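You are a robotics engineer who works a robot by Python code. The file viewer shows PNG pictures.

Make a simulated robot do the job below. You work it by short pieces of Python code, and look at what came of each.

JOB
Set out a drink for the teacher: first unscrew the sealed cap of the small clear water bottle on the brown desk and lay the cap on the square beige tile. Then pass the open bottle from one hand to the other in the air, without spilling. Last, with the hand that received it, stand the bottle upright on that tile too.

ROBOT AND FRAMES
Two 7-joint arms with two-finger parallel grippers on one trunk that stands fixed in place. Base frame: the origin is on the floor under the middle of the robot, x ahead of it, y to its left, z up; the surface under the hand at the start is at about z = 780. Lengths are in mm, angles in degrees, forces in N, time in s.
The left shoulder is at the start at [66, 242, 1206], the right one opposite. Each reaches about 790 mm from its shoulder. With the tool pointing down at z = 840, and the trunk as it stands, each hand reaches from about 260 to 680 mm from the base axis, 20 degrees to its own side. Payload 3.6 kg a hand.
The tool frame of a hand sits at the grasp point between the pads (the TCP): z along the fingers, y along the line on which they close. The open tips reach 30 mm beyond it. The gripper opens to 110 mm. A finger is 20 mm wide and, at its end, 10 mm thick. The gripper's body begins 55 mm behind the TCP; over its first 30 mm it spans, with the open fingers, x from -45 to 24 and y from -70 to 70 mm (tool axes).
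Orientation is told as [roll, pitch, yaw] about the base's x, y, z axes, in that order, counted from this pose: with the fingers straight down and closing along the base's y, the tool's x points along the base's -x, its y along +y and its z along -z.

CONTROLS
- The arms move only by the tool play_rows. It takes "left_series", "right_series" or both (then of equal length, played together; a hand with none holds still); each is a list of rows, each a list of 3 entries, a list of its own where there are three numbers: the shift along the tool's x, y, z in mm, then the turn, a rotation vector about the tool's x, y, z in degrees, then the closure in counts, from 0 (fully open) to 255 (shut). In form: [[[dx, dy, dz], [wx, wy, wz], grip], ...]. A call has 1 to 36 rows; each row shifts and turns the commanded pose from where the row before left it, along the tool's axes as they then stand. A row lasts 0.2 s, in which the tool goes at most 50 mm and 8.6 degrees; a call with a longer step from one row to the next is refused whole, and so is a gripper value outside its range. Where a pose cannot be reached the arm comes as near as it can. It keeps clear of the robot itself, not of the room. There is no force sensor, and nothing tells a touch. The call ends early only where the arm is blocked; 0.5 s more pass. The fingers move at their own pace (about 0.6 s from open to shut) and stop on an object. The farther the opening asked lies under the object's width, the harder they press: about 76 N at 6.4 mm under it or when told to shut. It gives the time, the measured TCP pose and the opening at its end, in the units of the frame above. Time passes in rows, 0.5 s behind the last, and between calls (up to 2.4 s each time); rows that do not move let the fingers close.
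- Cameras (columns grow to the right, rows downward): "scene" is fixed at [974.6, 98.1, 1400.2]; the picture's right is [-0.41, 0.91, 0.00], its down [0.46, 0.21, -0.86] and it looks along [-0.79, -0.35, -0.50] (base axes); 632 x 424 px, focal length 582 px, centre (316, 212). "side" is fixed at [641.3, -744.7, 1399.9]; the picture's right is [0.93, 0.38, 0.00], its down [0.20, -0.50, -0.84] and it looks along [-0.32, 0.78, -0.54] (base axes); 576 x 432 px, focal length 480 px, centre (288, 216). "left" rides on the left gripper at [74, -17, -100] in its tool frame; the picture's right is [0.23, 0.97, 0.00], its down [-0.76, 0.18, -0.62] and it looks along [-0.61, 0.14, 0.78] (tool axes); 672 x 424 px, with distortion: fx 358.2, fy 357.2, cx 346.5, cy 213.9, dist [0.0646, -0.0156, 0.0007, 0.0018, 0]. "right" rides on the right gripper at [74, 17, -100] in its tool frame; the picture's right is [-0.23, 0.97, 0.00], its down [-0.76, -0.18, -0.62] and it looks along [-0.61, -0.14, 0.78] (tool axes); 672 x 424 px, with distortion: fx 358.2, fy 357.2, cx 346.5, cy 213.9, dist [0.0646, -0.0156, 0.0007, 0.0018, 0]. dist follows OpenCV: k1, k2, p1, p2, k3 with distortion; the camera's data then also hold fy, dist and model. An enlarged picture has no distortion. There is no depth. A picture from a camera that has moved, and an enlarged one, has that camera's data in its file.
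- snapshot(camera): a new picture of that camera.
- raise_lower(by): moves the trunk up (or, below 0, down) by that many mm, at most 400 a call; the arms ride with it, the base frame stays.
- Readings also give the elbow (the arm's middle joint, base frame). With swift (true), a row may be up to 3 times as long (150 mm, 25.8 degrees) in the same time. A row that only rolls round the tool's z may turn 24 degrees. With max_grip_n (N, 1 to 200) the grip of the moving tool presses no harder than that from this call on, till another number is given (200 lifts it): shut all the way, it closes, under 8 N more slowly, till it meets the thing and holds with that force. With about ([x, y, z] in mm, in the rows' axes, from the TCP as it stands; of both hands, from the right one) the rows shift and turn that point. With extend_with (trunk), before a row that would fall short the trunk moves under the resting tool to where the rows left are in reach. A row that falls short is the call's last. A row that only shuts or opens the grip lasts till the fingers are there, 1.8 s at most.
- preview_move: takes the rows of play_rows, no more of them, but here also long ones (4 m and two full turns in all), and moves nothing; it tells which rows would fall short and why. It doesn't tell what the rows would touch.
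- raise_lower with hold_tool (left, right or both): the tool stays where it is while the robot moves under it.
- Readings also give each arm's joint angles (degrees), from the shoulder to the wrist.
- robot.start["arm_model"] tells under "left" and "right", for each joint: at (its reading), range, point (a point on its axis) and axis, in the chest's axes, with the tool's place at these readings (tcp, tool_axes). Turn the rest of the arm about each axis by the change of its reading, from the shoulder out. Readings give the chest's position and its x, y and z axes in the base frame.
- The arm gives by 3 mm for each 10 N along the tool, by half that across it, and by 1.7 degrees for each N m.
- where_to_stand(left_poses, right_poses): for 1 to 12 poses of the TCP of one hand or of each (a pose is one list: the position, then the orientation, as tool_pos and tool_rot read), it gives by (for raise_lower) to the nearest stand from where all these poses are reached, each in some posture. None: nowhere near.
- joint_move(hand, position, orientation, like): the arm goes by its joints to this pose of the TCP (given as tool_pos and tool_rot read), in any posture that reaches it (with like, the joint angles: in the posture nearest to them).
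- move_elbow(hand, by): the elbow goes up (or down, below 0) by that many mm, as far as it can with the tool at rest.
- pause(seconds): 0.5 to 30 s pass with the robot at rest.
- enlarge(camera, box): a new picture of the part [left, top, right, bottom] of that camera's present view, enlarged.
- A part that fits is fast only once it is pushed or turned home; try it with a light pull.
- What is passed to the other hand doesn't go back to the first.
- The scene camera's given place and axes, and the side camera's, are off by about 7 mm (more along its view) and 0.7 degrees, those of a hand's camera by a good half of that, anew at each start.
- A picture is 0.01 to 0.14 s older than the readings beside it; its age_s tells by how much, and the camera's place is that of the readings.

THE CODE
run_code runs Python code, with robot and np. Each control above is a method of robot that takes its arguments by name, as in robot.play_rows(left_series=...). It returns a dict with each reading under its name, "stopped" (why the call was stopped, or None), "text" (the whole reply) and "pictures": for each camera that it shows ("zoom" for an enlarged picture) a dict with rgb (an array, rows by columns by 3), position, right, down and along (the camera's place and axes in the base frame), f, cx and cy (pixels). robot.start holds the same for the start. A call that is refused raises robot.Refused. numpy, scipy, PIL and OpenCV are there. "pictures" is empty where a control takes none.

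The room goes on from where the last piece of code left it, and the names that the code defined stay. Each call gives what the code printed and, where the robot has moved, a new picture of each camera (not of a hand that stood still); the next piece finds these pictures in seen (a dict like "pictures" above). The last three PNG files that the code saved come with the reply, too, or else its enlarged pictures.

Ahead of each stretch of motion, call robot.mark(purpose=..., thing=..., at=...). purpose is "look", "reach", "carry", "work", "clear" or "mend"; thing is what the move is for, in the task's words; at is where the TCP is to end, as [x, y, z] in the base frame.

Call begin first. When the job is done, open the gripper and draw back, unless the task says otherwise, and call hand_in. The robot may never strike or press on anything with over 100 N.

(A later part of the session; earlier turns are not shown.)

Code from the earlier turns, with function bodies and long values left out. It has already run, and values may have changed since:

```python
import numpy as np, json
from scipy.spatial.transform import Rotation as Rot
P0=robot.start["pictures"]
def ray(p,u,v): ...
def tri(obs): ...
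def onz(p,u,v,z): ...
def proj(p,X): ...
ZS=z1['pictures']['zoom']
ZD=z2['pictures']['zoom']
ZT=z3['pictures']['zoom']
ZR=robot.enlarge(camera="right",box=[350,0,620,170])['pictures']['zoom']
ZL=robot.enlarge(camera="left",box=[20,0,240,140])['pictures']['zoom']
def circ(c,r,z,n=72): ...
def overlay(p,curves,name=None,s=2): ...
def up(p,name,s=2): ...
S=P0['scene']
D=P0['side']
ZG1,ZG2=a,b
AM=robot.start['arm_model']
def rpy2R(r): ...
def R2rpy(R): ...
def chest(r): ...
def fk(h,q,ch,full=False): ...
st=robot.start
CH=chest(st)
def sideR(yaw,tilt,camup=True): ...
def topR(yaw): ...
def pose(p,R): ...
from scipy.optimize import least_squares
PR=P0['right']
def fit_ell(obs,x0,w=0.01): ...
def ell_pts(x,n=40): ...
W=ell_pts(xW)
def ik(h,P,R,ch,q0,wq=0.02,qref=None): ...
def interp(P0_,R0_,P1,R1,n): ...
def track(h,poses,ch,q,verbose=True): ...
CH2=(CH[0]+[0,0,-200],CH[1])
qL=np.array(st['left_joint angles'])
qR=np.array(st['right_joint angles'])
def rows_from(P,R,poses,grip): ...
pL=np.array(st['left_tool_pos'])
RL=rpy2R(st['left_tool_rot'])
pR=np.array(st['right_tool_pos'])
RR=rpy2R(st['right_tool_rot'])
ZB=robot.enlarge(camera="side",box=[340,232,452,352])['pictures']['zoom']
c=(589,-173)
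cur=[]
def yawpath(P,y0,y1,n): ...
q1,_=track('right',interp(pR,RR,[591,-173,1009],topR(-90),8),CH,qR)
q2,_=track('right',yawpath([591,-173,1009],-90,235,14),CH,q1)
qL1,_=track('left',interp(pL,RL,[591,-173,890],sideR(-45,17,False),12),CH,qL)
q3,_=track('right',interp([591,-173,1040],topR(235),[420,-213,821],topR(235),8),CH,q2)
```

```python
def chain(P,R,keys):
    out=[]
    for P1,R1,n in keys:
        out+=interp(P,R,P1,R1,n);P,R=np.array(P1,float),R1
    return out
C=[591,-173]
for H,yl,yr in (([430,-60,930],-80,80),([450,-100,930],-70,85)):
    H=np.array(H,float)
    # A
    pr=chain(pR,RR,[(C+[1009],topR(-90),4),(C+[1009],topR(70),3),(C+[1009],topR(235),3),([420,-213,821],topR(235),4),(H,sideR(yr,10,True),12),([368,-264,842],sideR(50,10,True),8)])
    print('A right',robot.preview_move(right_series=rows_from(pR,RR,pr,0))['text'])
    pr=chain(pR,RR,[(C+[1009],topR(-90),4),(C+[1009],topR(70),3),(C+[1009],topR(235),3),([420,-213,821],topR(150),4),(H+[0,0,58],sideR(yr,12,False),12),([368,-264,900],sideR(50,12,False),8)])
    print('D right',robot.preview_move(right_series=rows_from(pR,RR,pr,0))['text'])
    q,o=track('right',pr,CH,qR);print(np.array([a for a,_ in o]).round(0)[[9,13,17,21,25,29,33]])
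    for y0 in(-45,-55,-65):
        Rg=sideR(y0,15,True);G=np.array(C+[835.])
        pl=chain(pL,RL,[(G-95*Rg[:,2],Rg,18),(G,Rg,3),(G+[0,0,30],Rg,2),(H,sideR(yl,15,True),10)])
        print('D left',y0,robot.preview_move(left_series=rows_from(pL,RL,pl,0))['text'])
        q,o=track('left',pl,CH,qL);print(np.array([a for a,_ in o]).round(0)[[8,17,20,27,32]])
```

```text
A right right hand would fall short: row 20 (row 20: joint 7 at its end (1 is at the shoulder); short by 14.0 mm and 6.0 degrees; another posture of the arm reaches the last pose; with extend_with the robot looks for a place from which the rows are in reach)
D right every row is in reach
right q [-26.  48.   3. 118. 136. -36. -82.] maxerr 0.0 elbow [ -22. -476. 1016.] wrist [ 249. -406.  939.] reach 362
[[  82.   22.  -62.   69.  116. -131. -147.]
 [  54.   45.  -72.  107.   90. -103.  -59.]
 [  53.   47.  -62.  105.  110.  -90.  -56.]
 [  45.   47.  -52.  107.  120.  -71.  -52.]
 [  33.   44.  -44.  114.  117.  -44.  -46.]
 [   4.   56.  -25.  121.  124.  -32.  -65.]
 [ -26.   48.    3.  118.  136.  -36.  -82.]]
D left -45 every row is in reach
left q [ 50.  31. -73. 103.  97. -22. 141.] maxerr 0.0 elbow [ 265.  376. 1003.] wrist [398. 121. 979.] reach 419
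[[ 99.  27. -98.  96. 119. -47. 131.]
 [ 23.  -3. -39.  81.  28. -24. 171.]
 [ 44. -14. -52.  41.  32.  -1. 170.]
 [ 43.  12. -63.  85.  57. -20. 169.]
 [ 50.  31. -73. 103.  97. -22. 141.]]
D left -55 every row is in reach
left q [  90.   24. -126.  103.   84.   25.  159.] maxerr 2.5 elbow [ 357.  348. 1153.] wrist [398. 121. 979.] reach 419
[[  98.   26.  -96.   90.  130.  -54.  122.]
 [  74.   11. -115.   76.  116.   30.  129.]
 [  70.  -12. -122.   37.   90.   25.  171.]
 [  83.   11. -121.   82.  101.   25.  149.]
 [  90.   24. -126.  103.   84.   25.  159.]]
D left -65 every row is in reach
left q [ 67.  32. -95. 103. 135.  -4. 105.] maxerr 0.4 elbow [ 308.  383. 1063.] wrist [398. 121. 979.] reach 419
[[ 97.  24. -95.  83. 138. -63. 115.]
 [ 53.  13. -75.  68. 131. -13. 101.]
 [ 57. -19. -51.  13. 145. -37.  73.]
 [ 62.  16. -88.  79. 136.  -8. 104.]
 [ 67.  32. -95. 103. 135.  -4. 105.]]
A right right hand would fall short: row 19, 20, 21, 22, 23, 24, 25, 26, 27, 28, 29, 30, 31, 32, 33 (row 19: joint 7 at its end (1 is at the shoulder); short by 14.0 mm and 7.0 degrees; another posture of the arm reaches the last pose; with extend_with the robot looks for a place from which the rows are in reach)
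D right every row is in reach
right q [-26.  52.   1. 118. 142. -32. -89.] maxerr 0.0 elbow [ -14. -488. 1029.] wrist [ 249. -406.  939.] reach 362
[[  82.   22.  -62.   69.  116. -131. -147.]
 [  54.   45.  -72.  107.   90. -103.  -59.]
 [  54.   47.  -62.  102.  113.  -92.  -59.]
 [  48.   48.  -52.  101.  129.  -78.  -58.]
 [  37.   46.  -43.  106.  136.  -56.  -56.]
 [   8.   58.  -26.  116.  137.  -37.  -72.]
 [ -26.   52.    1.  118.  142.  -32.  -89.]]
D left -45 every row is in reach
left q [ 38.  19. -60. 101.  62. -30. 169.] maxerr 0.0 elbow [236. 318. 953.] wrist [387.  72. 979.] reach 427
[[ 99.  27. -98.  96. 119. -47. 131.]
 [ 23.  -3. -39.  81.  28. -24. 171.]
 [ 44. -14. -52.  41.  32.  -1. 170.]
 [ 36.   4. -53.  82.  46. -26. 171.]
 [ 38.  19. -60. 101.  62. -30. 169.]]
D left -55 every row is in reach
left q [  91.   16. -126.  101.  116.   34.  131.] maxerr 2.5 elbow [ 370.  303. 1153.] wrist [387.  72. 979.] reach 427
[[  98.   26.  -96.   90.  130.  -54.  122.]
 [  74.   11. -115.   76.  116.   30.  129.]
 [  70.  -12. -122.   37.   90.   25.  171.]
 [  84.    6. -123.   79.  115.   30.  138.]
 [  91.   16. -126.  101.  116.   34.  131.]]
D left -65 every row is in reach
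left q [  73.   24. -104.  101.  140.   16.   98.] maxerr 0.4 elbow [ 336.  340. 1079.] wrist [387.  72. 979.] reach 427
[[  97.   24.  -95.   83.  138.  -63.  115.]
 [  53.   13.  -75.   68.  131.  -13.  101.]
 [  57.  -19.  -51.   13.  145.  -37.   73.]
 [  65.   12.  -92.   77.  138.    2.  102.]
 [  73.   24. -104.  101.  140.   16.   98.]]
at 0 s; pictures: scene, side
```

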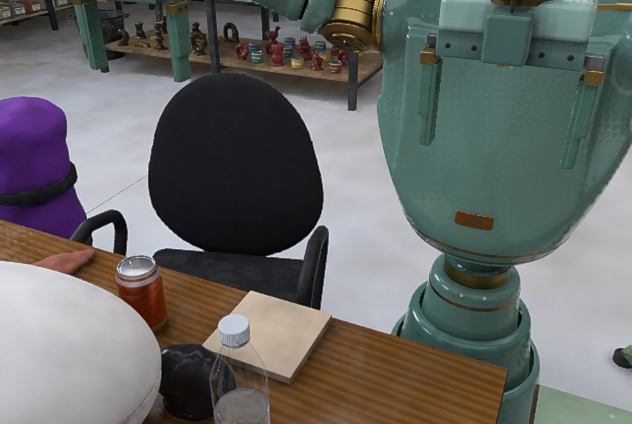

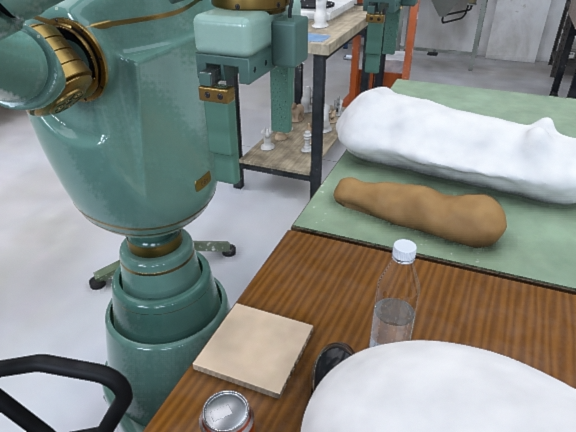

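```python
def ease(n,r=0.25):
    t=np.arange(1,n+1)/n;v=1/(1-r)
    return np.where(t<r,v*t*t/(2*r),np.where(t>1-r,1-v*(1-t)**2/(2*r),v*(t-r/2)))
def glide(Pa,Ra,Pb,Rb,n,r=0.2,rv=None):
    if rv is None: rv=Rot.from_matrix(Rb@Ra.T).as_rotvec()
    Pa=np.array(Pa,float);Pb=np.array(Pb,float)
    return [(Pa+(Pb-Pa)*s,Rot.from_rotvec(rv*s).as_matrix()@Ra) for s in ease(n,r)]
def box(x,y,z,st_=8):
    g=[np.linspace(a,b,max(2,int(abs(b-a)/st_)+1)) for a,b in(x,y,z)]
    return np.stack(np.meshgrid(*g),-1).reshape(-1,3)
def hand_pts(P,R,w=110):
    p=np.vstack([box((-10,10),(w/2,w/2+13),(-55,30)),box((-10,10),(-w/2-13,-w/2),(-55,30)),box((-25,25),(-72,72),(-110,-55),12),box((-45,-25),(-20,20),(-110,-55),12),box((50,98),(-40,40),(-130,-85),12),box((-45,45),(-45,45),(-230,-110),15)])
    return np.array(P)+p@R.T
from scipy.spatial import cKDTree
def bottle_pts(c,z0):
    return np.vstack([circ(c,np.interp(h,[0,140,190,215],[32,32,16,16]),z0+h,30) for h in np.arange(0,216,5)])
def dist(A,B): return round(float(cKDTree(A).query(B)[0].min()),1)
def g_of(w): return 255*(1-w/110)
RgL=sideR(-55,15,True);G=np.array([591,-173,836.])
preL=G-100*RgL[:,2]
n=21
pl=glide(pL,RL,preL,RgL,n);pr=glide(pR,RR,[591,-173,1045],topR(-85),n)
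BP=bottle_pts(C,778)
print([dist(hand_pts(*a),BP) for a in pl][10:],[dist(hand_pts(*a,60),BP) for a in pr][10:])
print([dist(hand_pts(*a),hand_pts(*b)) for a,b in zip(pl,pr)],[dist(hand_pts(*a),W) for a in pr][::3],min(hand_pts(*a)[:,2].min() for a in pl))
rl=rows_from(pL,RL,pl,0);rr=rows_from(pR,RR,pr,np.linspace(0,g_of(60),n))
print(max(np.linalg.norm(r[1]) for r in rl),max(np.linalg.norm(r[0]) for r in rl))
pv=robot.preview_move(left_series=rl,right_series=rr)['text'];print(pv)
cmd={'left':(pL,RL),'right':(pR,RR)}
def show(r):
    print('t',r['t'],'stopped',r['stopped'])
    for h in('left','right'):
        if h+'_tool_pos' in r:
            dR=np.degrees(Rot.from_matrix(rpy2R(r[h+'_tool_rot'])@cmd[h][1].T).as_rotvec())
            print(h,r[h+'_tool_pos'],r[h+'_tool_rot'],'w',r[h+'_width'],'dev',(np.array(r[h+'_tool_pos'])-cmd[h][0]).round(1),dR.round(1),'q',r[h+'_joint angles'],'elb',r[h+'_elbow'])
    print('chest',r.get('chest position'))
if pv=='every row is in reach':
    robot.mark(purpose='reach',thing='water bottle (left hand) and its cap (right hand)',at=[float(v) for v in preL])
    r=robot.play_rows(left_series=rl,right_series=rr)
    cmd={'left':pl[-1],'right':pr[-1]};show(r);print(r['text'])
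```

```text
[94.8, 83.2, 76.8, 75.1, 66.5, 58.4, 55.4, 54.4, 53.8, 53.4, 53.2] [119.4, 104.0, 89.7, 76.7, 65.0, 54.0, 43.2, 34.0, 29.1, 26.7, 26.1]
[263.6, 257.6, 247.3, 232.6, 213.1, 195.5, 180.2, 167.0, 156.1, 147.5, 135.8, 127.6, 123.2, 123.3, 127.7, 135.3, 143.3, 135.9, 125.1, 119.2, 117.3] [242.5, 225.3, 198.7, 176.2, 158.3, 142.4, 134.6] 832.6502898078826
8.154221306475126 22.996772326792794
every row is in reach
t 5.3 stopped None
left [537.0, -93.3, 862.8] [0.2, 75.1, 125.0] w 109.9 dev [1.4 0.6 0.9] [-0.1 -0.  -0.2] q [77.9, 10.3, -120.9, 77.4, 115.2, 34.0, 132.7] elb [355.3, 271.5, 1088.7]
right [590.1, -173.2, 1045.9] [0.1, 0.3, -84.7] w 59.7 dev [-0.9 -0.2  0.9] [ 0.3 -0.1  0.3] q [115.6, 22.1, -118.0, 68.7, 141.6, -92.5, 152.1] elb [354.9, -333.6, 1286.7]
chest [48.2, -0.8, 1208.3]
t: 5.3
left_tool_pos: [537.0, -93.3, 862.8]
left_tool_rot: [0.2, 75.1, 125.0]
left_width: 109.9
left_joint angles: [77.9, 10.3, -120.9, 77.4, 115.2, 34.0, 132.7]
left_elbow: [355.3, 271.5, 1088.7]
right_tool_pos: [590.1, -173.2, 1045.9]
right_tool_rot: [0.1, 0.3, -84.7]
right_width: 59.7
right_joint angles: [115.6, 22.1, -118.0, 68.7, 141.6, -92.5, 152.1]
right_elbow: [354.9, -333.6, 1286.7]
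left joints allow a turn about the tool's z of: [320.0, -110.0]
right joints allow a turn about the tool's z of: [30.0, -360.0]
trunk travel left (down, up): [-322.0, 441.0]
chest position: [48.2, -0.8, 1208.3]
chest axes: [[0.9916, 0.0, -0.1291], [0.0, 1.0, 0.0], [0.1291, 0.0, 0.9916]]
at 5 s; pictures: scene, right, left, side
```

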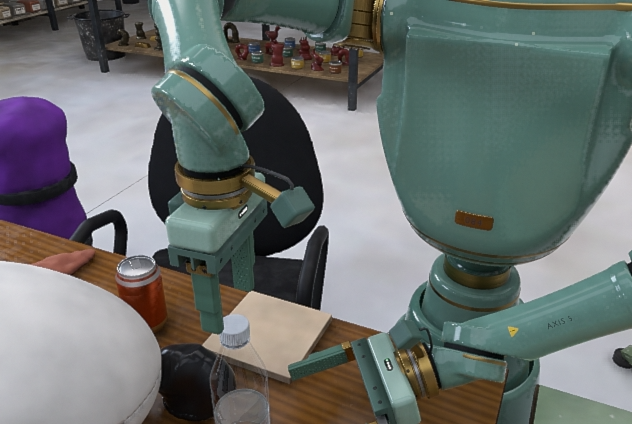

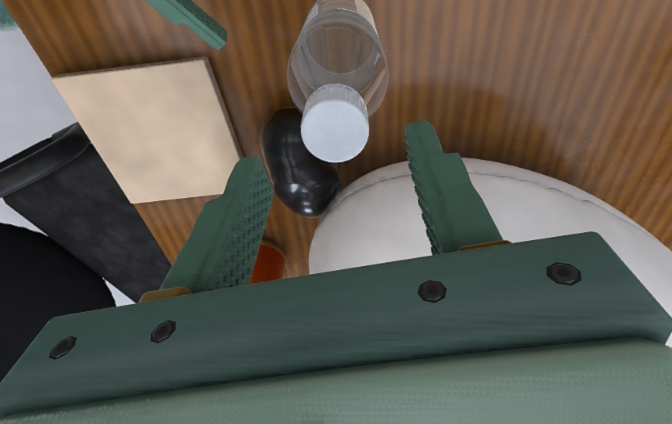

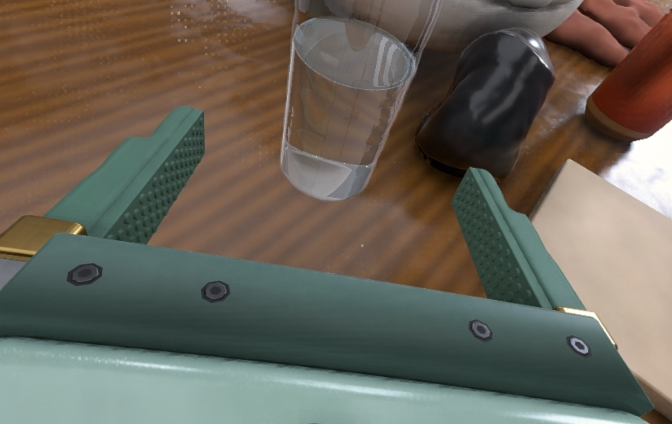

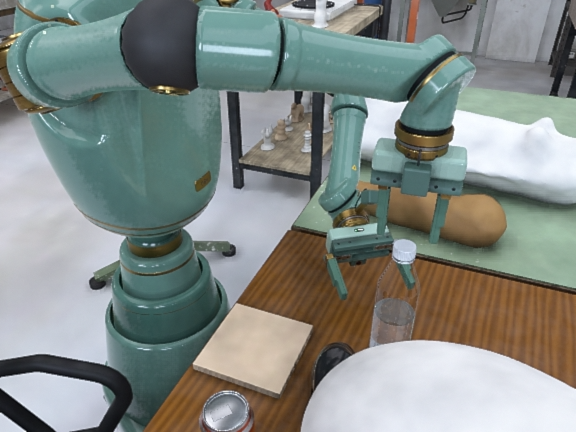

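```python
r1=r;P1=dict(seen)
A1=robot.enlarge(camera="right",box=[215,60,455,212])['pictures']['zoom']
A2=robot.enlarge(camera="scene",box=[170,255,310,355])['pictures']['zoom']
A3=robot.enlarge(camera="side",box=[350,205,460,287])['pictures']['zoom']
def tipcurves(P,R,w):
    cs=[]
    for s in(-1,1):
        cs.append(np.array(P)+np.array([[10,s*w/2,0],[10,s*w/2,30],[-10,s*w/2,30],[-10,s*w/2,0]])@R.T)
    return cs
Pm=np.array(r1['right_tool_pos']);Rm=rpy2R(r1['right_tool_rot'])
cur=tipcurves(Pm,Rm,59.7)+[circ((591,-173),16,992),circ((591,-173),16,976)]
overlay(A1,cur,'a.png');overlay(A2,cur,'b.png');overlay(A3,cur,'c.png')
for h in('left','right'):
  for rr_,pp in((st,P0),(r1,P1)):
    Rm_=rpy2R(rr_[h+'_tool_rot']);print(h,(Rm_.T@(pp[h]['position']-np.array(rr_[h+'_tool_pos']))).round(1),(Rm_.T@pp[h]['along']).round(4))
```

```text
left [  72.1  -18.5 -100.4] [-0.608   0.1418  0.7812]
left [ 72.9 -18.9 -97.7] [-0.6083  0.1401  0.7813]
right [  74.9   17.2 -101.2] [-0.6072 -0.1411  0.7819]
right [  73.1   16.6 -100.9] [-0.6068 -0.1433  0.7818]
at 5 s; pictures: a.png, b.png, c.png
```

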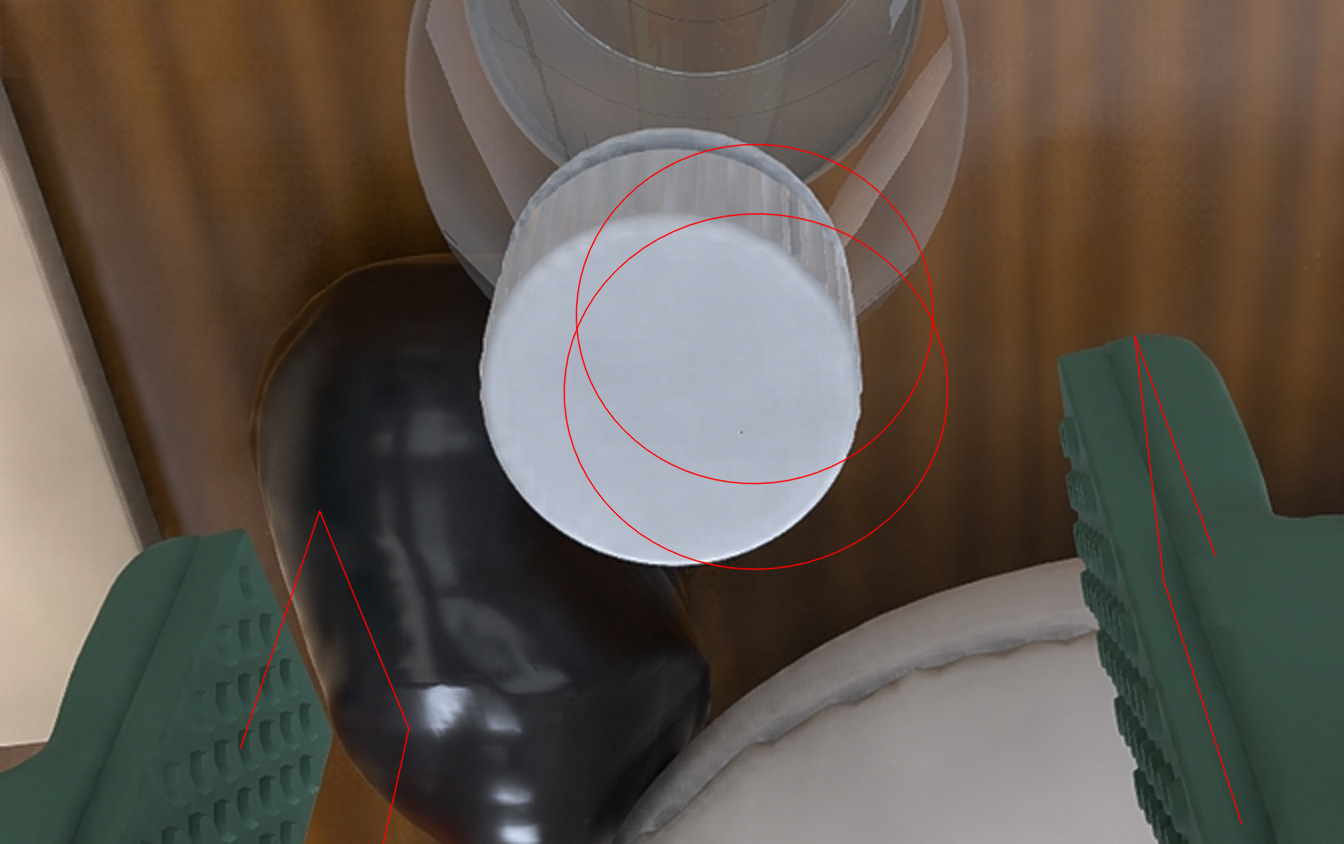

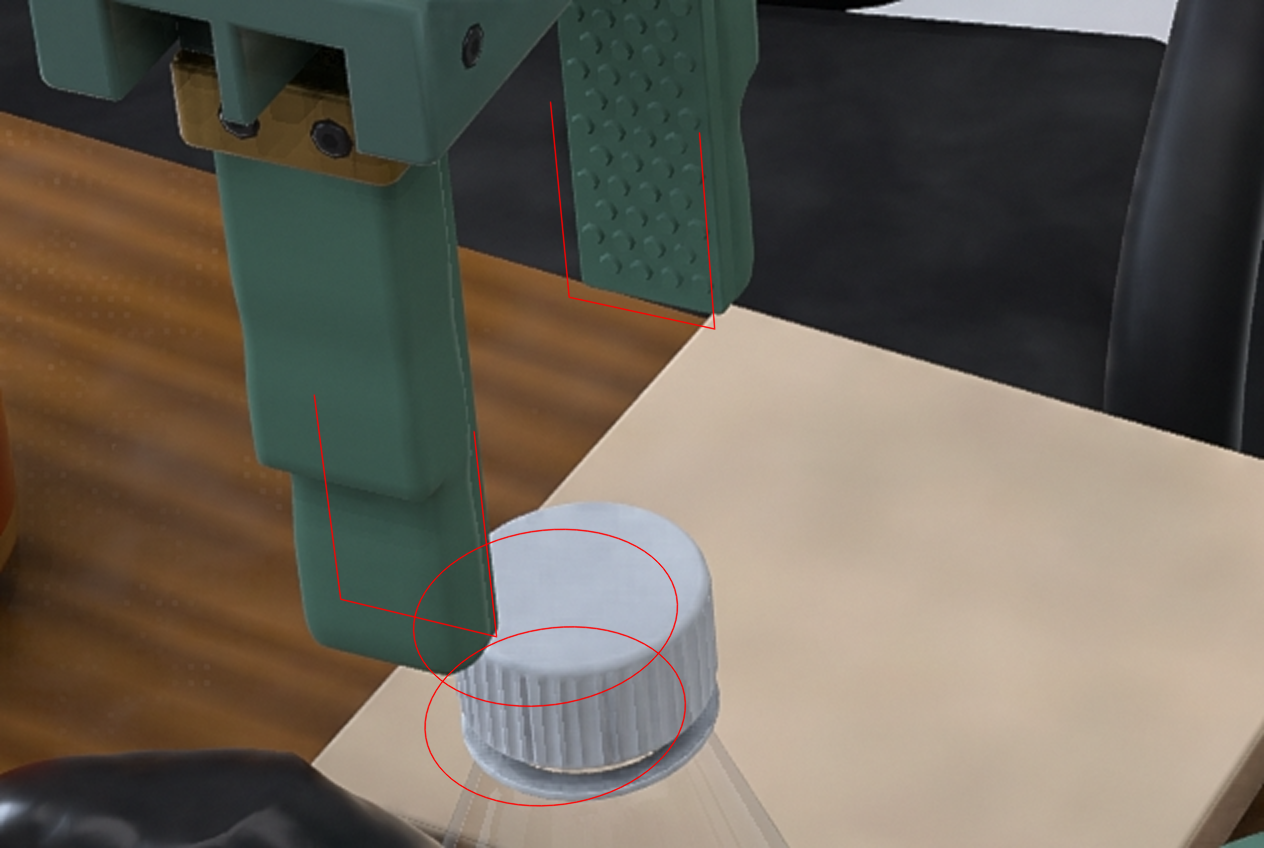

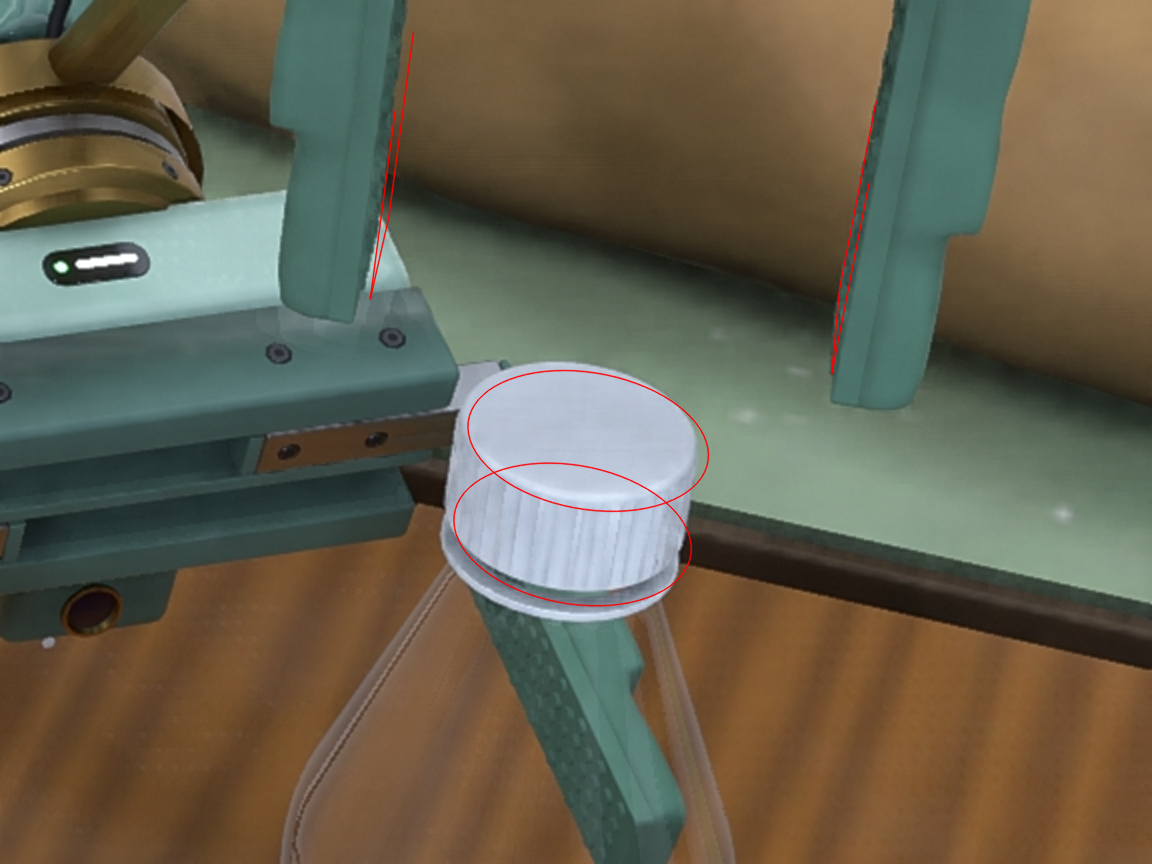

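```python
A4=robot.enlarge(camera="left",box=[140,0,520,240])['pictures']['zoom']
PmL=np.array(r1['left_tool_pos']);RmL=rpy2R(r1['left_tool_rot'])
c=(590,-171)
cur=tipcurves(PmL,RmL,109.9)+[circ(c,32,779),circ(c,31,866)]
overlay(A4,cur,'a.png')
A5=robot.enlarge(camera="right",box=[30,0,400,233])['pictures']['zoom']
T=np.array([[307,-325,788],[307,-175.5,788],[457,-175.5,788],[457,-325,788],[307,-325,788]])
overlay(A5,tipcurves(PmL,RmL,109.9)+[T],'b.png')
```

```text
at 5 s; pictures: a.png, b.png
```

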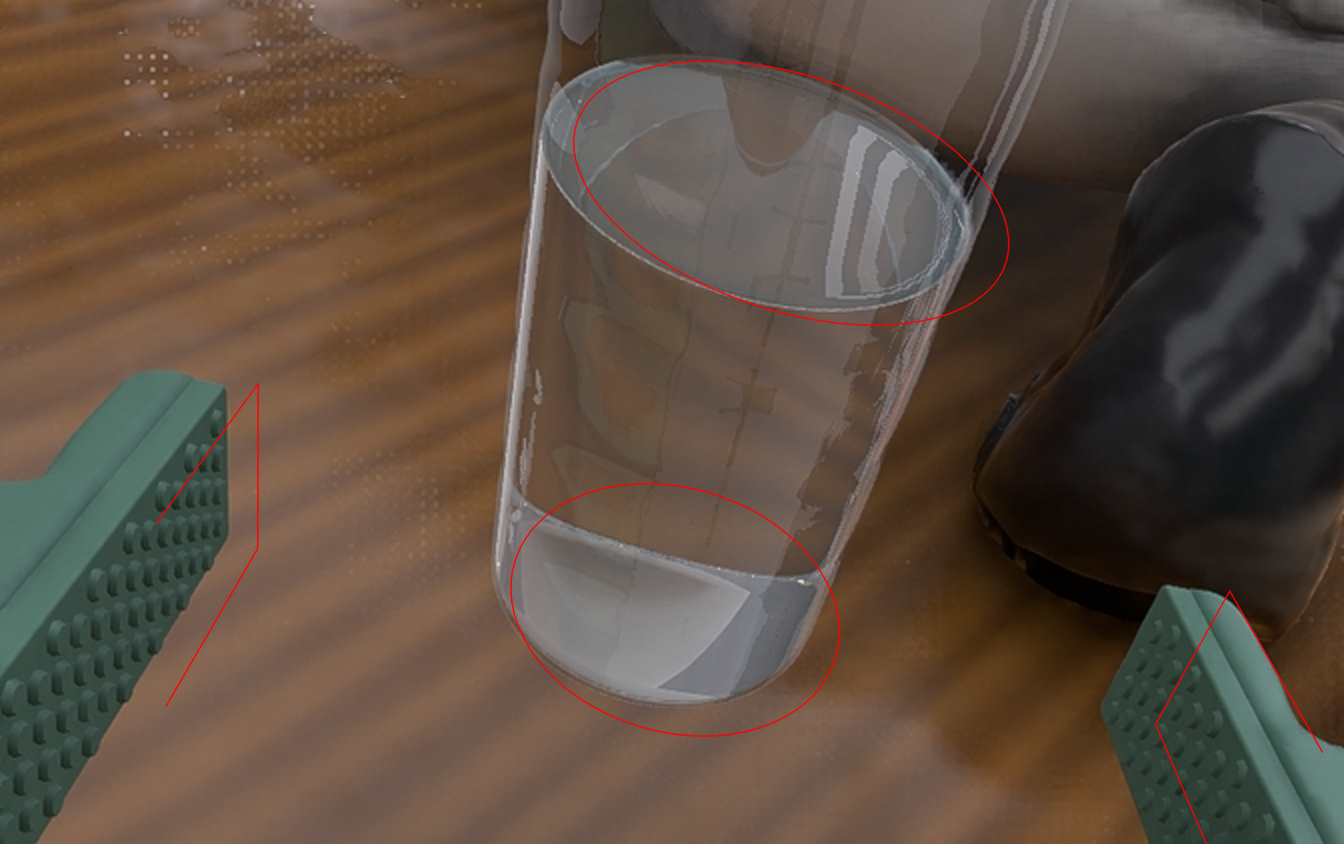

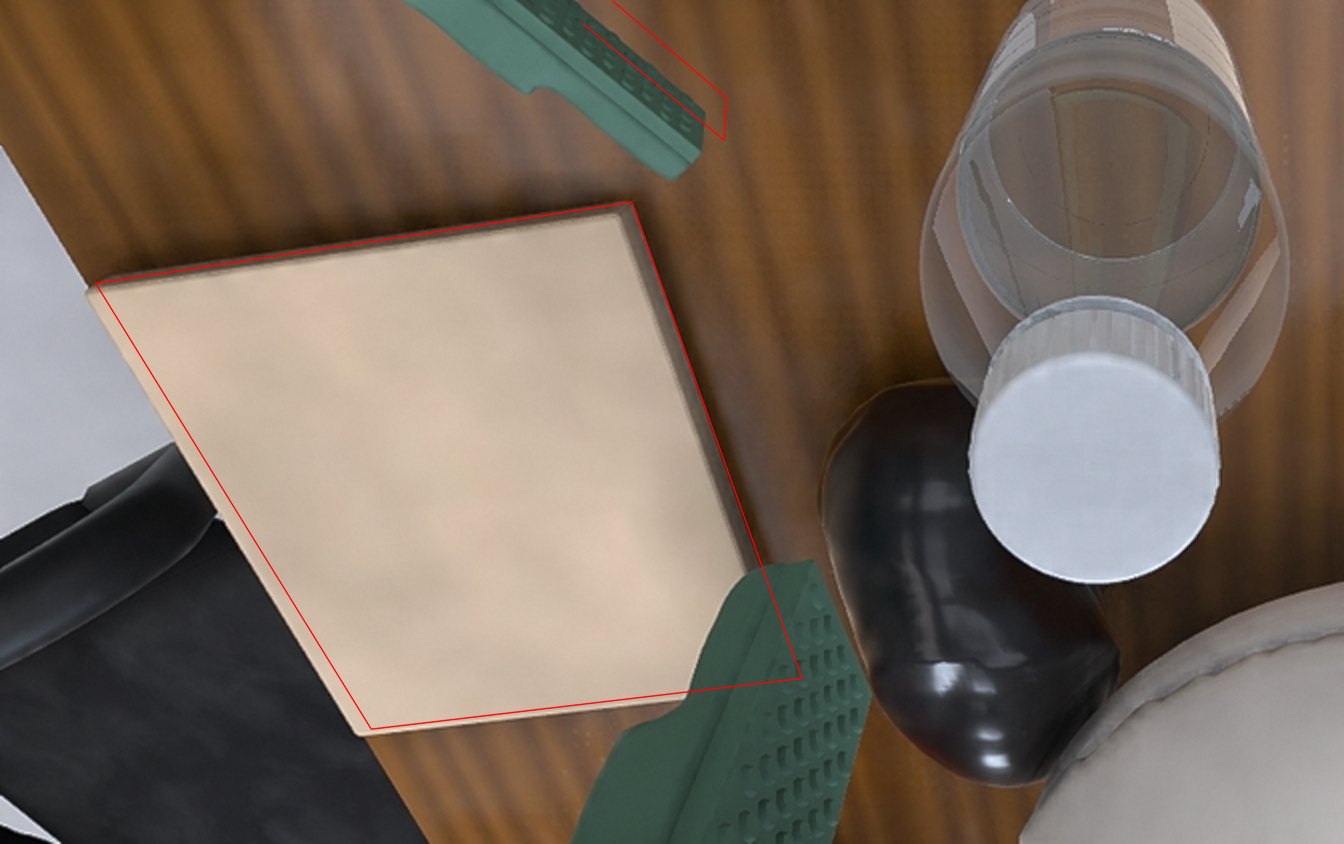

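```python
NOM={'left':(np.array([73.5,-17.3,-100]),),'right':(np.array([73.5,17.3,-100]),)}
def axes_of(p): return np.stack([p['right'],p['down'],p['along']],1)
NOMR={h:np.mean([rpy2R(rr_[h+'_tool_rot']).T@axes_of(pp[h]) for rr_,pp in((st,P0),(r1,P1))],0) for h in('left','right')}
for h in NOMR: NOMR[h]=Rot.from_matrix(NOMR[h]).as_matrix()
CAMS=['scene','side','left','right']
def fixcam(p,name,e,tool=None):
    q=dict(p);dR=Rot.from_rotvec(np.radians(e[3:6])).as_matrix()
    if name in('scene','side'):
        A=axes_of(p);q['position']=np.array(p['position'])+A@e[:3];A=A@dR
    else:
        P,R=tool;A=R@NOMR[name];q['position']=P+R@NOM[name][0]+A@e[:3];A=A@dR
    q['right'],q['down'],q['along']=A.T
    return q
tools0={('left',0):(pL,RL),('right',0):(pR,RR),
 ('left',1):((PmL+cmd['left'][0])/2,cmd['left'][1]),('right',1):((Pm+cmd['right'][0])/2,cmd['right'][1])}
TK=list(tools0)
Wd={('left',0):110,('right',0):110,('left',1):110,('right',1):60}
# (picture, cam, toolkey of cam, kind, data, u, v)
O=[]
def F(p,cam,k,tk,sx,sy,u,v): O.append((p,cam,k,'f',(tk,sx,sy),u,v))
def Q(p,cam,k,name,u,v): O.append((p,cam,k,'p',name,u,v))
r_1=('right',1);l_1=('left',1);r_0=('right',0);l_0=('left',0)
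F(A1,'right',r_1,r_1,1,-1,245/2,530/2);F(A1,'right',r_1,r_1,1,1,1058/2,357/2);F(A1,'right',r_1,r_1,-1,-1,333/2,730/2)
F(ZR,'right',r_0,r_0,1,1,305,271);
F(PR,'right',r_0,r_0,1,-1,204,168);F(PR,'right',r_0,r_0,-1,-1,222,203)
for sx,sy,u,v in[(1,-1,225,384),(-1,-1,228,535),(1,1,1165,586),(-1,1,1101,708)]: F(A4,'left',l_1,l_1,sx,sy,u/2,v/2)
F(A2,'scene',None,r_1,-1,-1,583/2,285/2);F(A2,'scene',None,r_1,1,-1,712/2,313/2)
F(A3,'side',None,r_1,-1,-1,353/2,321/2);F(A3,'side',None,r_1,-1,1,832/2,403/2)
F(ZG1,'scene',None,l_0,-1,-1,181,323);F(ZG1,'scene',None,l_0,-1,1,472,375)
F(ZG2,'side',None,r_0,1,1,250,268);F(ZG2,'side',None,r_0,-1,1,291,272)
F(A5,'right',r_1,l_1,1,1,701/2,152/2);F(A5,'right',r_1,l_1,-1,1,706/2,113/2)
for nm,a,b in[('t0',(344,80),(69,238)),('t1',(553,142),(193,66)),('t2',(445,307),(411,129)),('t3',(218,220),(316,324))]:
    Q(ZS,'scene',None,nm,*a);Q(ZT,'side',None,nm,*b)
Q(A5,'right',r_1,'t0',358/2,736/2);Q(A5,'right',r_1,'t1',85/2,293/2);Q(A5,'right',r_1,'t2',619/2,213/2);Q(P1['left'],'left',l_1,'t3',570,158)
Q(ZS,'scene',None,'t2b',445,321);Q(ZT,'side',None,'t3b',316,338);Q(ZT,'side',None,'t0b',70,252)
Q(ZS,'scene',None,'cap',300.5,165);Q(ZD,'side',None,'cap',355.5,71);Q(ZR,'right',r_0,'cap',517,329);Q(ZL,'left',l_0,'cap',200,309)
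Q(A1,'right',r_1,'cap',671/2,386/2);Q(A3,'side',None,'cap',577/2,431/2)
Q(ZS,'scene',None,'wat',320,380);Q(ZD,'side',None,'wat',327,248);Q(ZR,'right',r_0,'wat',407,218);Q(ZL,'left',l_0,'wat',377,183);Q(A4,'left',l_1,'wat',760/2,176/2)
def unpack(x):
    E={c:x[6*i:6*i+6] for i,c in enumerate(CAMS)}
    TT={k:(tools0[k][0]+x[24+3*i:27+3*i],tools0[k][1]) for i,k in enumerate(TK)}
    cx,cy,cz,wz,tx,ty,tz,ts,ta,th,fw,fl,fy=x[36:49]
    pts={'cap':np.array([cx,cy,cz]),'wat':np.array([cx,cy,wz])}
    Rz=Rot.from_euler('z',ta,degrees=True).as_matrix()
    for nm,s in(('t0',(-1,-1)),('t1',(-1,1)),('t2',(1,1)),('t3',(1,-1))):
        pts[nm]=np.array([tx,ty,tz])+Rz@np.array([s[0]*ts,s[1]*ts,0]);pts[nm+'b']=pts[nm]-[0,0,th]
    return E,TT,pts,(fw,fl,fy)
def res(x):
    E,TT,pts,(fw,fl,fy)=unpack(x);out=[]
    for p,cam,k,kind,d,u,v in O:
        q=fixcam(p,cam,E[cam],TT.get(k))
        if kind=='f':
            tk,sx,sy=d;X=TT[tk][0]+TT[tk][1]@np.array([sx*fw,sy*(Wd[tk]/2+fy),fl])
        else: X=pts[d]
        rng=np.linalg.norm(X-q['position']);sig=max(1.2,0.4*p['f']/rng)
        out+=list((proj(q,X)[0]-[u,v])/sig)
    pri=[x[0:3]/[5,5,8],x[3:6]/0.6,x[6:9]/[5,5,8],x[9:12]/0.6,x[12:15]/3.5,x[15:18]/0.4,x[18:21]/3.5,x[21:24]/0.4,x[24:36]/0.7,(x[46:49]-[9.5,30,0.3])/0.5]
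    return np.r_[out,np.concatenate(pri)]
x0=np.r_[np.zeros(36),590,-171,994,866,382,-250,788,75,0,11,9.5,30,0.3]
s=least_squares(res,x0,loss='soft_l1');xb=s.x
np.set_printoptions(suppress=True,linewidth=150)
E,TT,pts,ff=unpack(xb);print({k:v.round(2) for k,v in E.items()});print(xb[24:36].round(1));print(xb[36:].round(1))
print(np.abs(s.fun[:2*len(O)]).reshape(-1,2).max(1).round(1))
print('sd',np.sqrt(np.diag(np.linalg.inv(s.jac.T@s.jac)))[36:].round(1))
```

```text
{'scene': array([ 1.48,  3.5 , -3.13,  0.24, -0.22, -0.2 ]), 'side': array([ 0.22, -2.03,  8.48,  0.09,  0.23,  0.1 ]), 'left': array([ 3.89, -0.26, -4.74, -0.32, -0.1 , -0.05]), 'right': array([ 4.24,  1.88, -3.1 ,  0.52,  0.2 , -0.1 ])}
[-0.2  0.1  0.2  0.1  0.3 -0.1  1.  -0.  -0.2 -0.6 -0.6  0.2]
[ 589.6 -169.7  994.6  867.8  386.4 -248.5  793.5   73.9   -0.3   11.8    9.4   30.2    0.5]
[0.5 0.1 0.5 0.2 0.6 0.8 0.6 0.3 0.1 0.4 0.9 1.8 0.6 0.5 1.3 0.5 1.4 4.  0.2 0.7 1.1 0.2 0.6 0.7 1.8 0.6 3.2 0.3 0.8 0.4 0.4 0.3 0.4 0.2 1.2 0.2 0.7
 1.  0.7 0.9 0.3 4.  0.3 1.2 0.7 0.1]
sd [0.7 0.6 0.7 0.8 1.2 1.  1.3 0.4 0.2 0.8 0.2 0.5 0.2]
at 5 s; pictures: none, as the robot has not moved
```

```python
def play(L=None,gl=None,R=None,gr=None,**kw):
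    a={}
    if L is not None: a['left_series']=rows_from(*cmd['left'],L,gl)
    if R is not None: a['right_series']=rows_from(*cmd['right'],R,gr)
    pv=robot.preview_move(**a)['text']
    if pv!='every row is in reach':
        print('PREVIEW:',pv);return None
    r=robot.play_rows(**a,**kw)
    if L is not None: cmd['left']=L[-1]
    if R is not None: cmd['right']=R[-1]
    show(r);print([l for l in r['text'].split('\n') if 'allow' in l or 'short' in l or 'block' in l])
    return r
Cb=np.array([589.6,-169.7])
hdir=np.array([np.cos(np.radians(-55)),np.sin(np.radians(-55))])
GL=np.r_[Cb-4*hdir,838.]
GR=np.r_[Cb,1011.8]
L=glide(*cmd['left'],GL,RgL,8,0.3);R=glide(*cmd['right'],GR,topR(-97),8,0.3)
L+=[L[-1]]*5;R+=[R[-1]]*5
print([dist(hand_pts(*a),hand_pts(*b,60)) for a,b in zip(L,R)])
robot.mark(purpose='reach',thing='water bottle (left hand) and its cap (right hand)',at=[float(v) for v in GL])
r2=play(L,[0]*8+[255]*5,R,g_of(60),max_grip_n=35)
```

```text
[124.9, 114.0, 97.3, 80.3, 63.7, 48.4, 39.4, 36.6, 36.6, 36.6, 36.6, 36.6, 36.6]
t 10.8 stopped None
left [589.9, -168.3, 838.3] [-0.3, 75.0, 124.7] w 62.9 dev [ 2.6 -1.9  0.3] [ 0.  -0.1 -0. ] q [70.7, -10.2, -120.9, 39.5, 89.0, 24.5, 170.6] elb [328.3, 161.0, 1057.8]
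right [587.1, -169.4, 1014.2] [0.1, 0.4, -97.2] w 59.7 dev [-2.5  0.3  2.4] [ 0.4 -0.1 -0.2] q [113.7, 21.4, -121.1, 69.9, 139.1, -86.4, 162.9] elb [358.3, -333.7, 1275.9]
chest [47.8, -0.8, 1208.7]
["left joints allow a turn about the tool's z of: [340.0, 0.0]", "right joints allow a turn about the tool's z of: [20.0, -360.0]"]
at 11 s; pictures: scene, right, left, side
```

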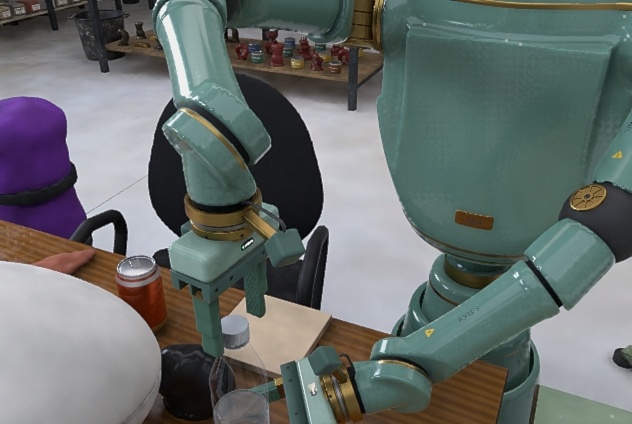

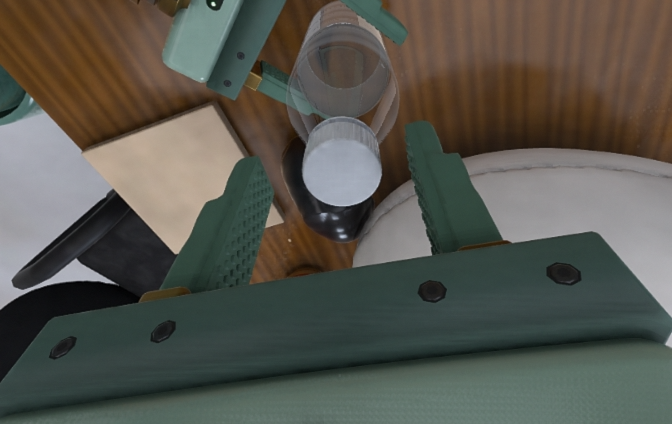

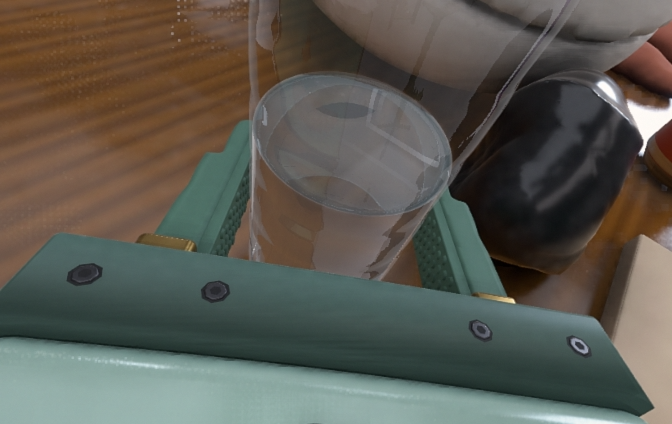

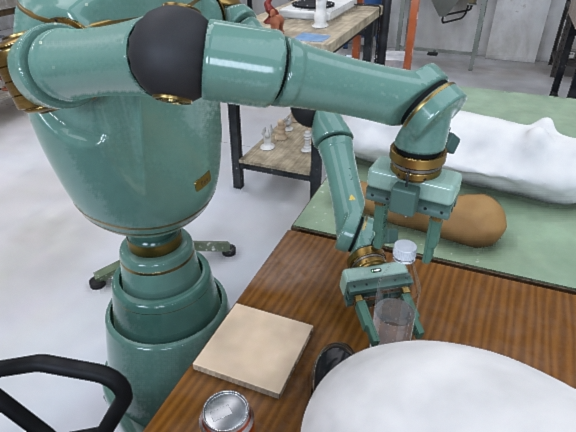

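```python
def meas(r,h): return np.array(r[h+'_tool_pos']),rpy2R(r[h+'_tool_rot'])
def zoom(cam,b,r=None):
    p=robot.enlarge(camera=cam,box=b)['pictures']['zoom']
    return fixcam(p,cam,E[cam],meas(r,cam) if cam in('left','right') else None)
def tipc(P,R,w):
    return [np.array(P)+np.array([[9.4,s*(w/2+.5),0],[9.4,s*(w/2+.5),30.2],[-9.4,s*(w/2+.5),30.2],[-9.4,s*(w/2+.5),0]])@R.T for s in(-1,1)]
B1=zoom('right',[215,90,455,242],r2);B2=zoom('scene',[170,275,310,369]);B3=zoom('side',[350,215,460,297])
cur=tipc(*meas(r2,'right'),60)+[circ(Cb,15.8,994),circ(Cb,15.8,979)]
overlay(B1,cur,'a.png');overlay(B2,cur,'b.png');overlay(B3,cur,'c.png')
```

```text
at 11 s; pictures: a.png, b.png, c.png
```

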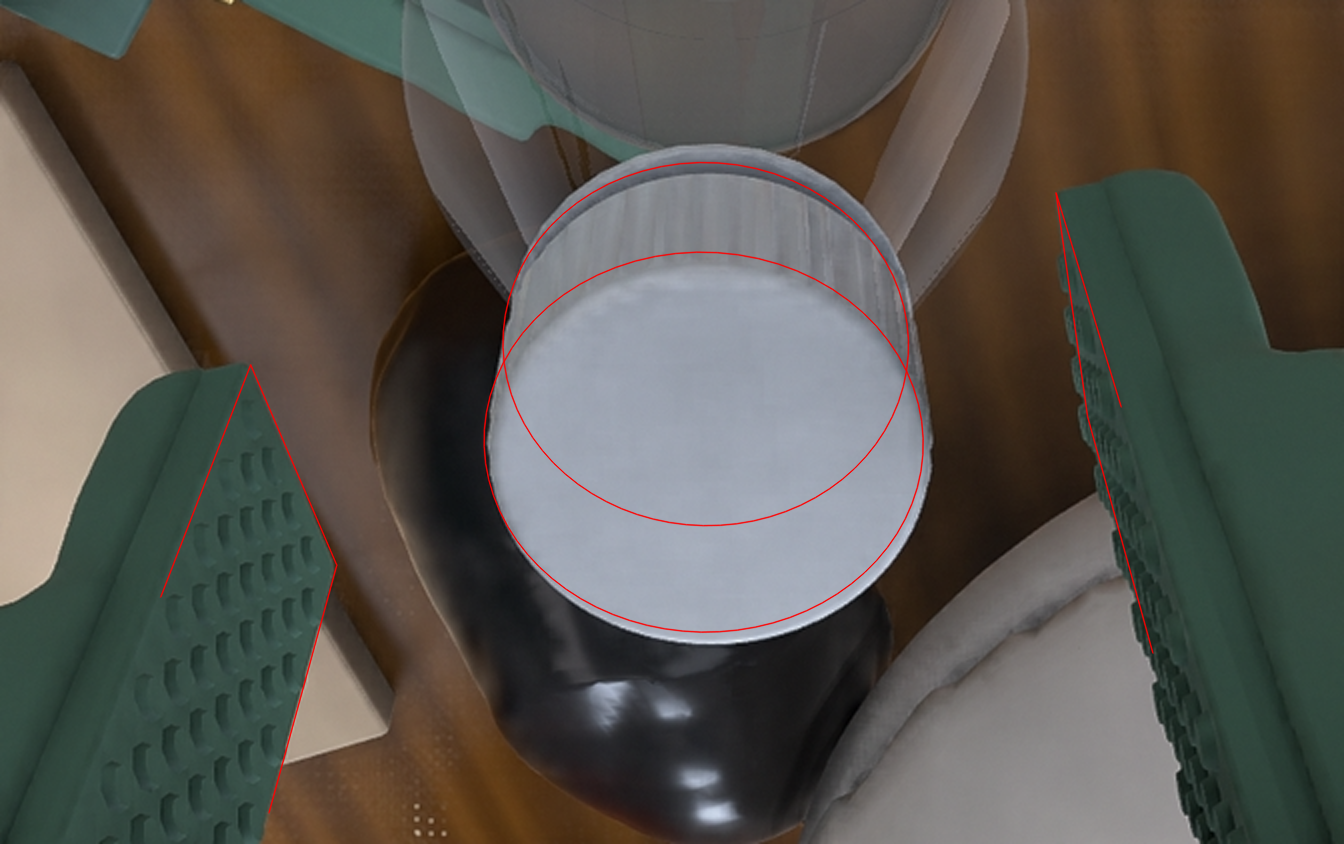

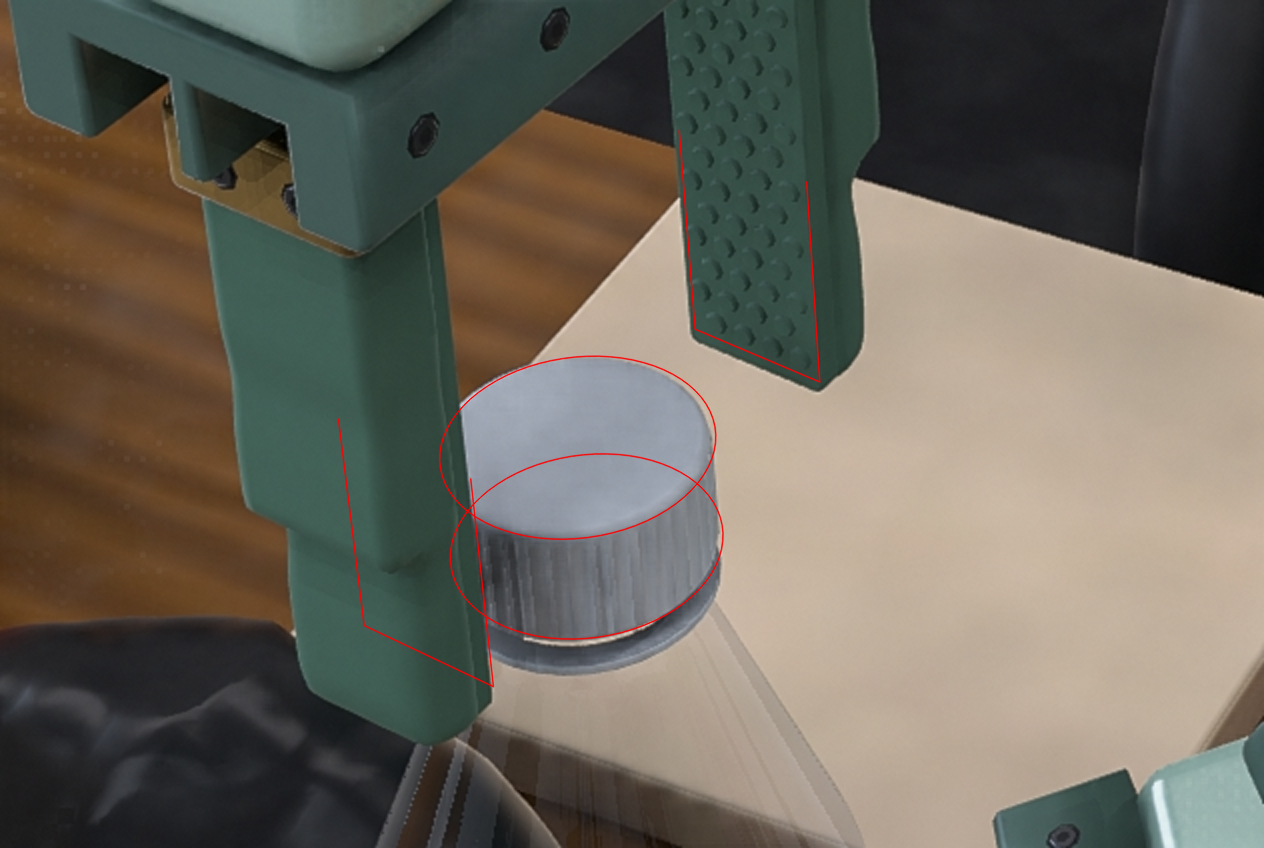

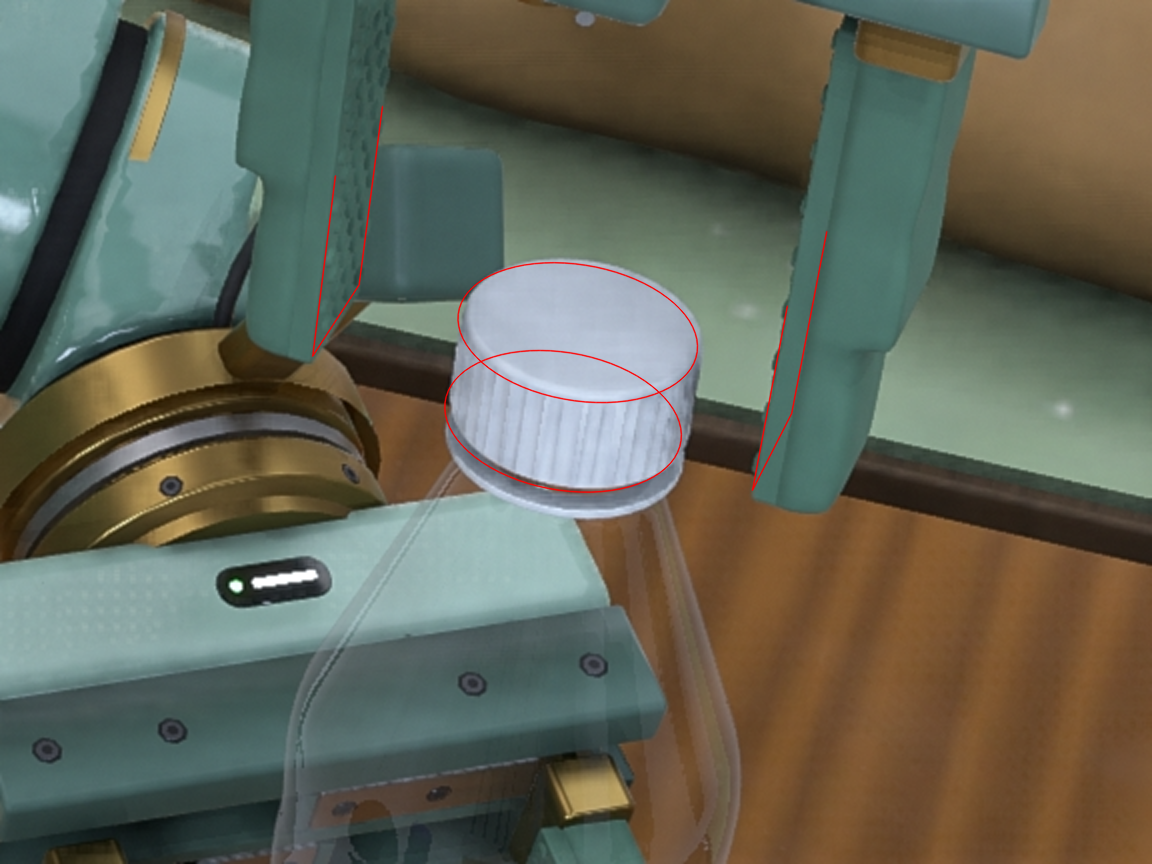

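```python
Pn,Rn=meas(r2,'right');cmd['right']=(Pn+[0,0,-0.6],Rn)
cmd['left']=meas(r2,'left')
Cb=np.array([589.9,-170.0]);GR=np.r_[Cb,1011.6]
R=glide(*cmd['right'],GR,topR(-97.2),2,0.5);R+=[R[-1]]*4
robot.mark(purpose='reach',thing='cap of the water bottle',at=[float(v) for v in GR])
r3=play(R=R,gr=[g_of(50),g_of(40),255,255,255,255],max_grip_n=55)
B1=zoom('right',[215,90,455,242],r3);B2=zoom('scene',[170,275,310,369]);B3=zoom('side',[350,215,460,297])
cur=tipc(*meas(r3,'right'),r3['right_width'])+[circ(Cb,15.8,994),circ(Cb,15.8,979)]
overlay(B1,cur,'a.png',1);overlay(B2,cur,'b.png',1);overlay(B3,cur,'c.png')
```

```text
t 12.7 stopped None
left [590.0, -168.3, 838.3] [0.1, 74.8, 125.1] w 62.9 dev [0.1 0.  0. ] [0.1 0.2 0. ] q [70.8, -10.2, -121.0, 39.5, 88.9, 24.4, 171.0] elb [328.3, 161.0, 1057.8]
right [591.2, -169.2, 1011.3] [-0.3, -0.2, -97.1] w 30.3 dev [ 1.3  0.8 -0.3] [-0.2  0.3  0.1] q [113.0, 20.4, -121.0, 67.8, 139.8, -87.5, 162.4] elb [360.3, -326.7, 1273.3]
chest [47.7, -0.8, 1208.7]
["right joints allow a turn about the tool's z of: [20.0, -360.0]"]
at 13 s; pictures: scene, right, side, a.png, b.png, c.png
```

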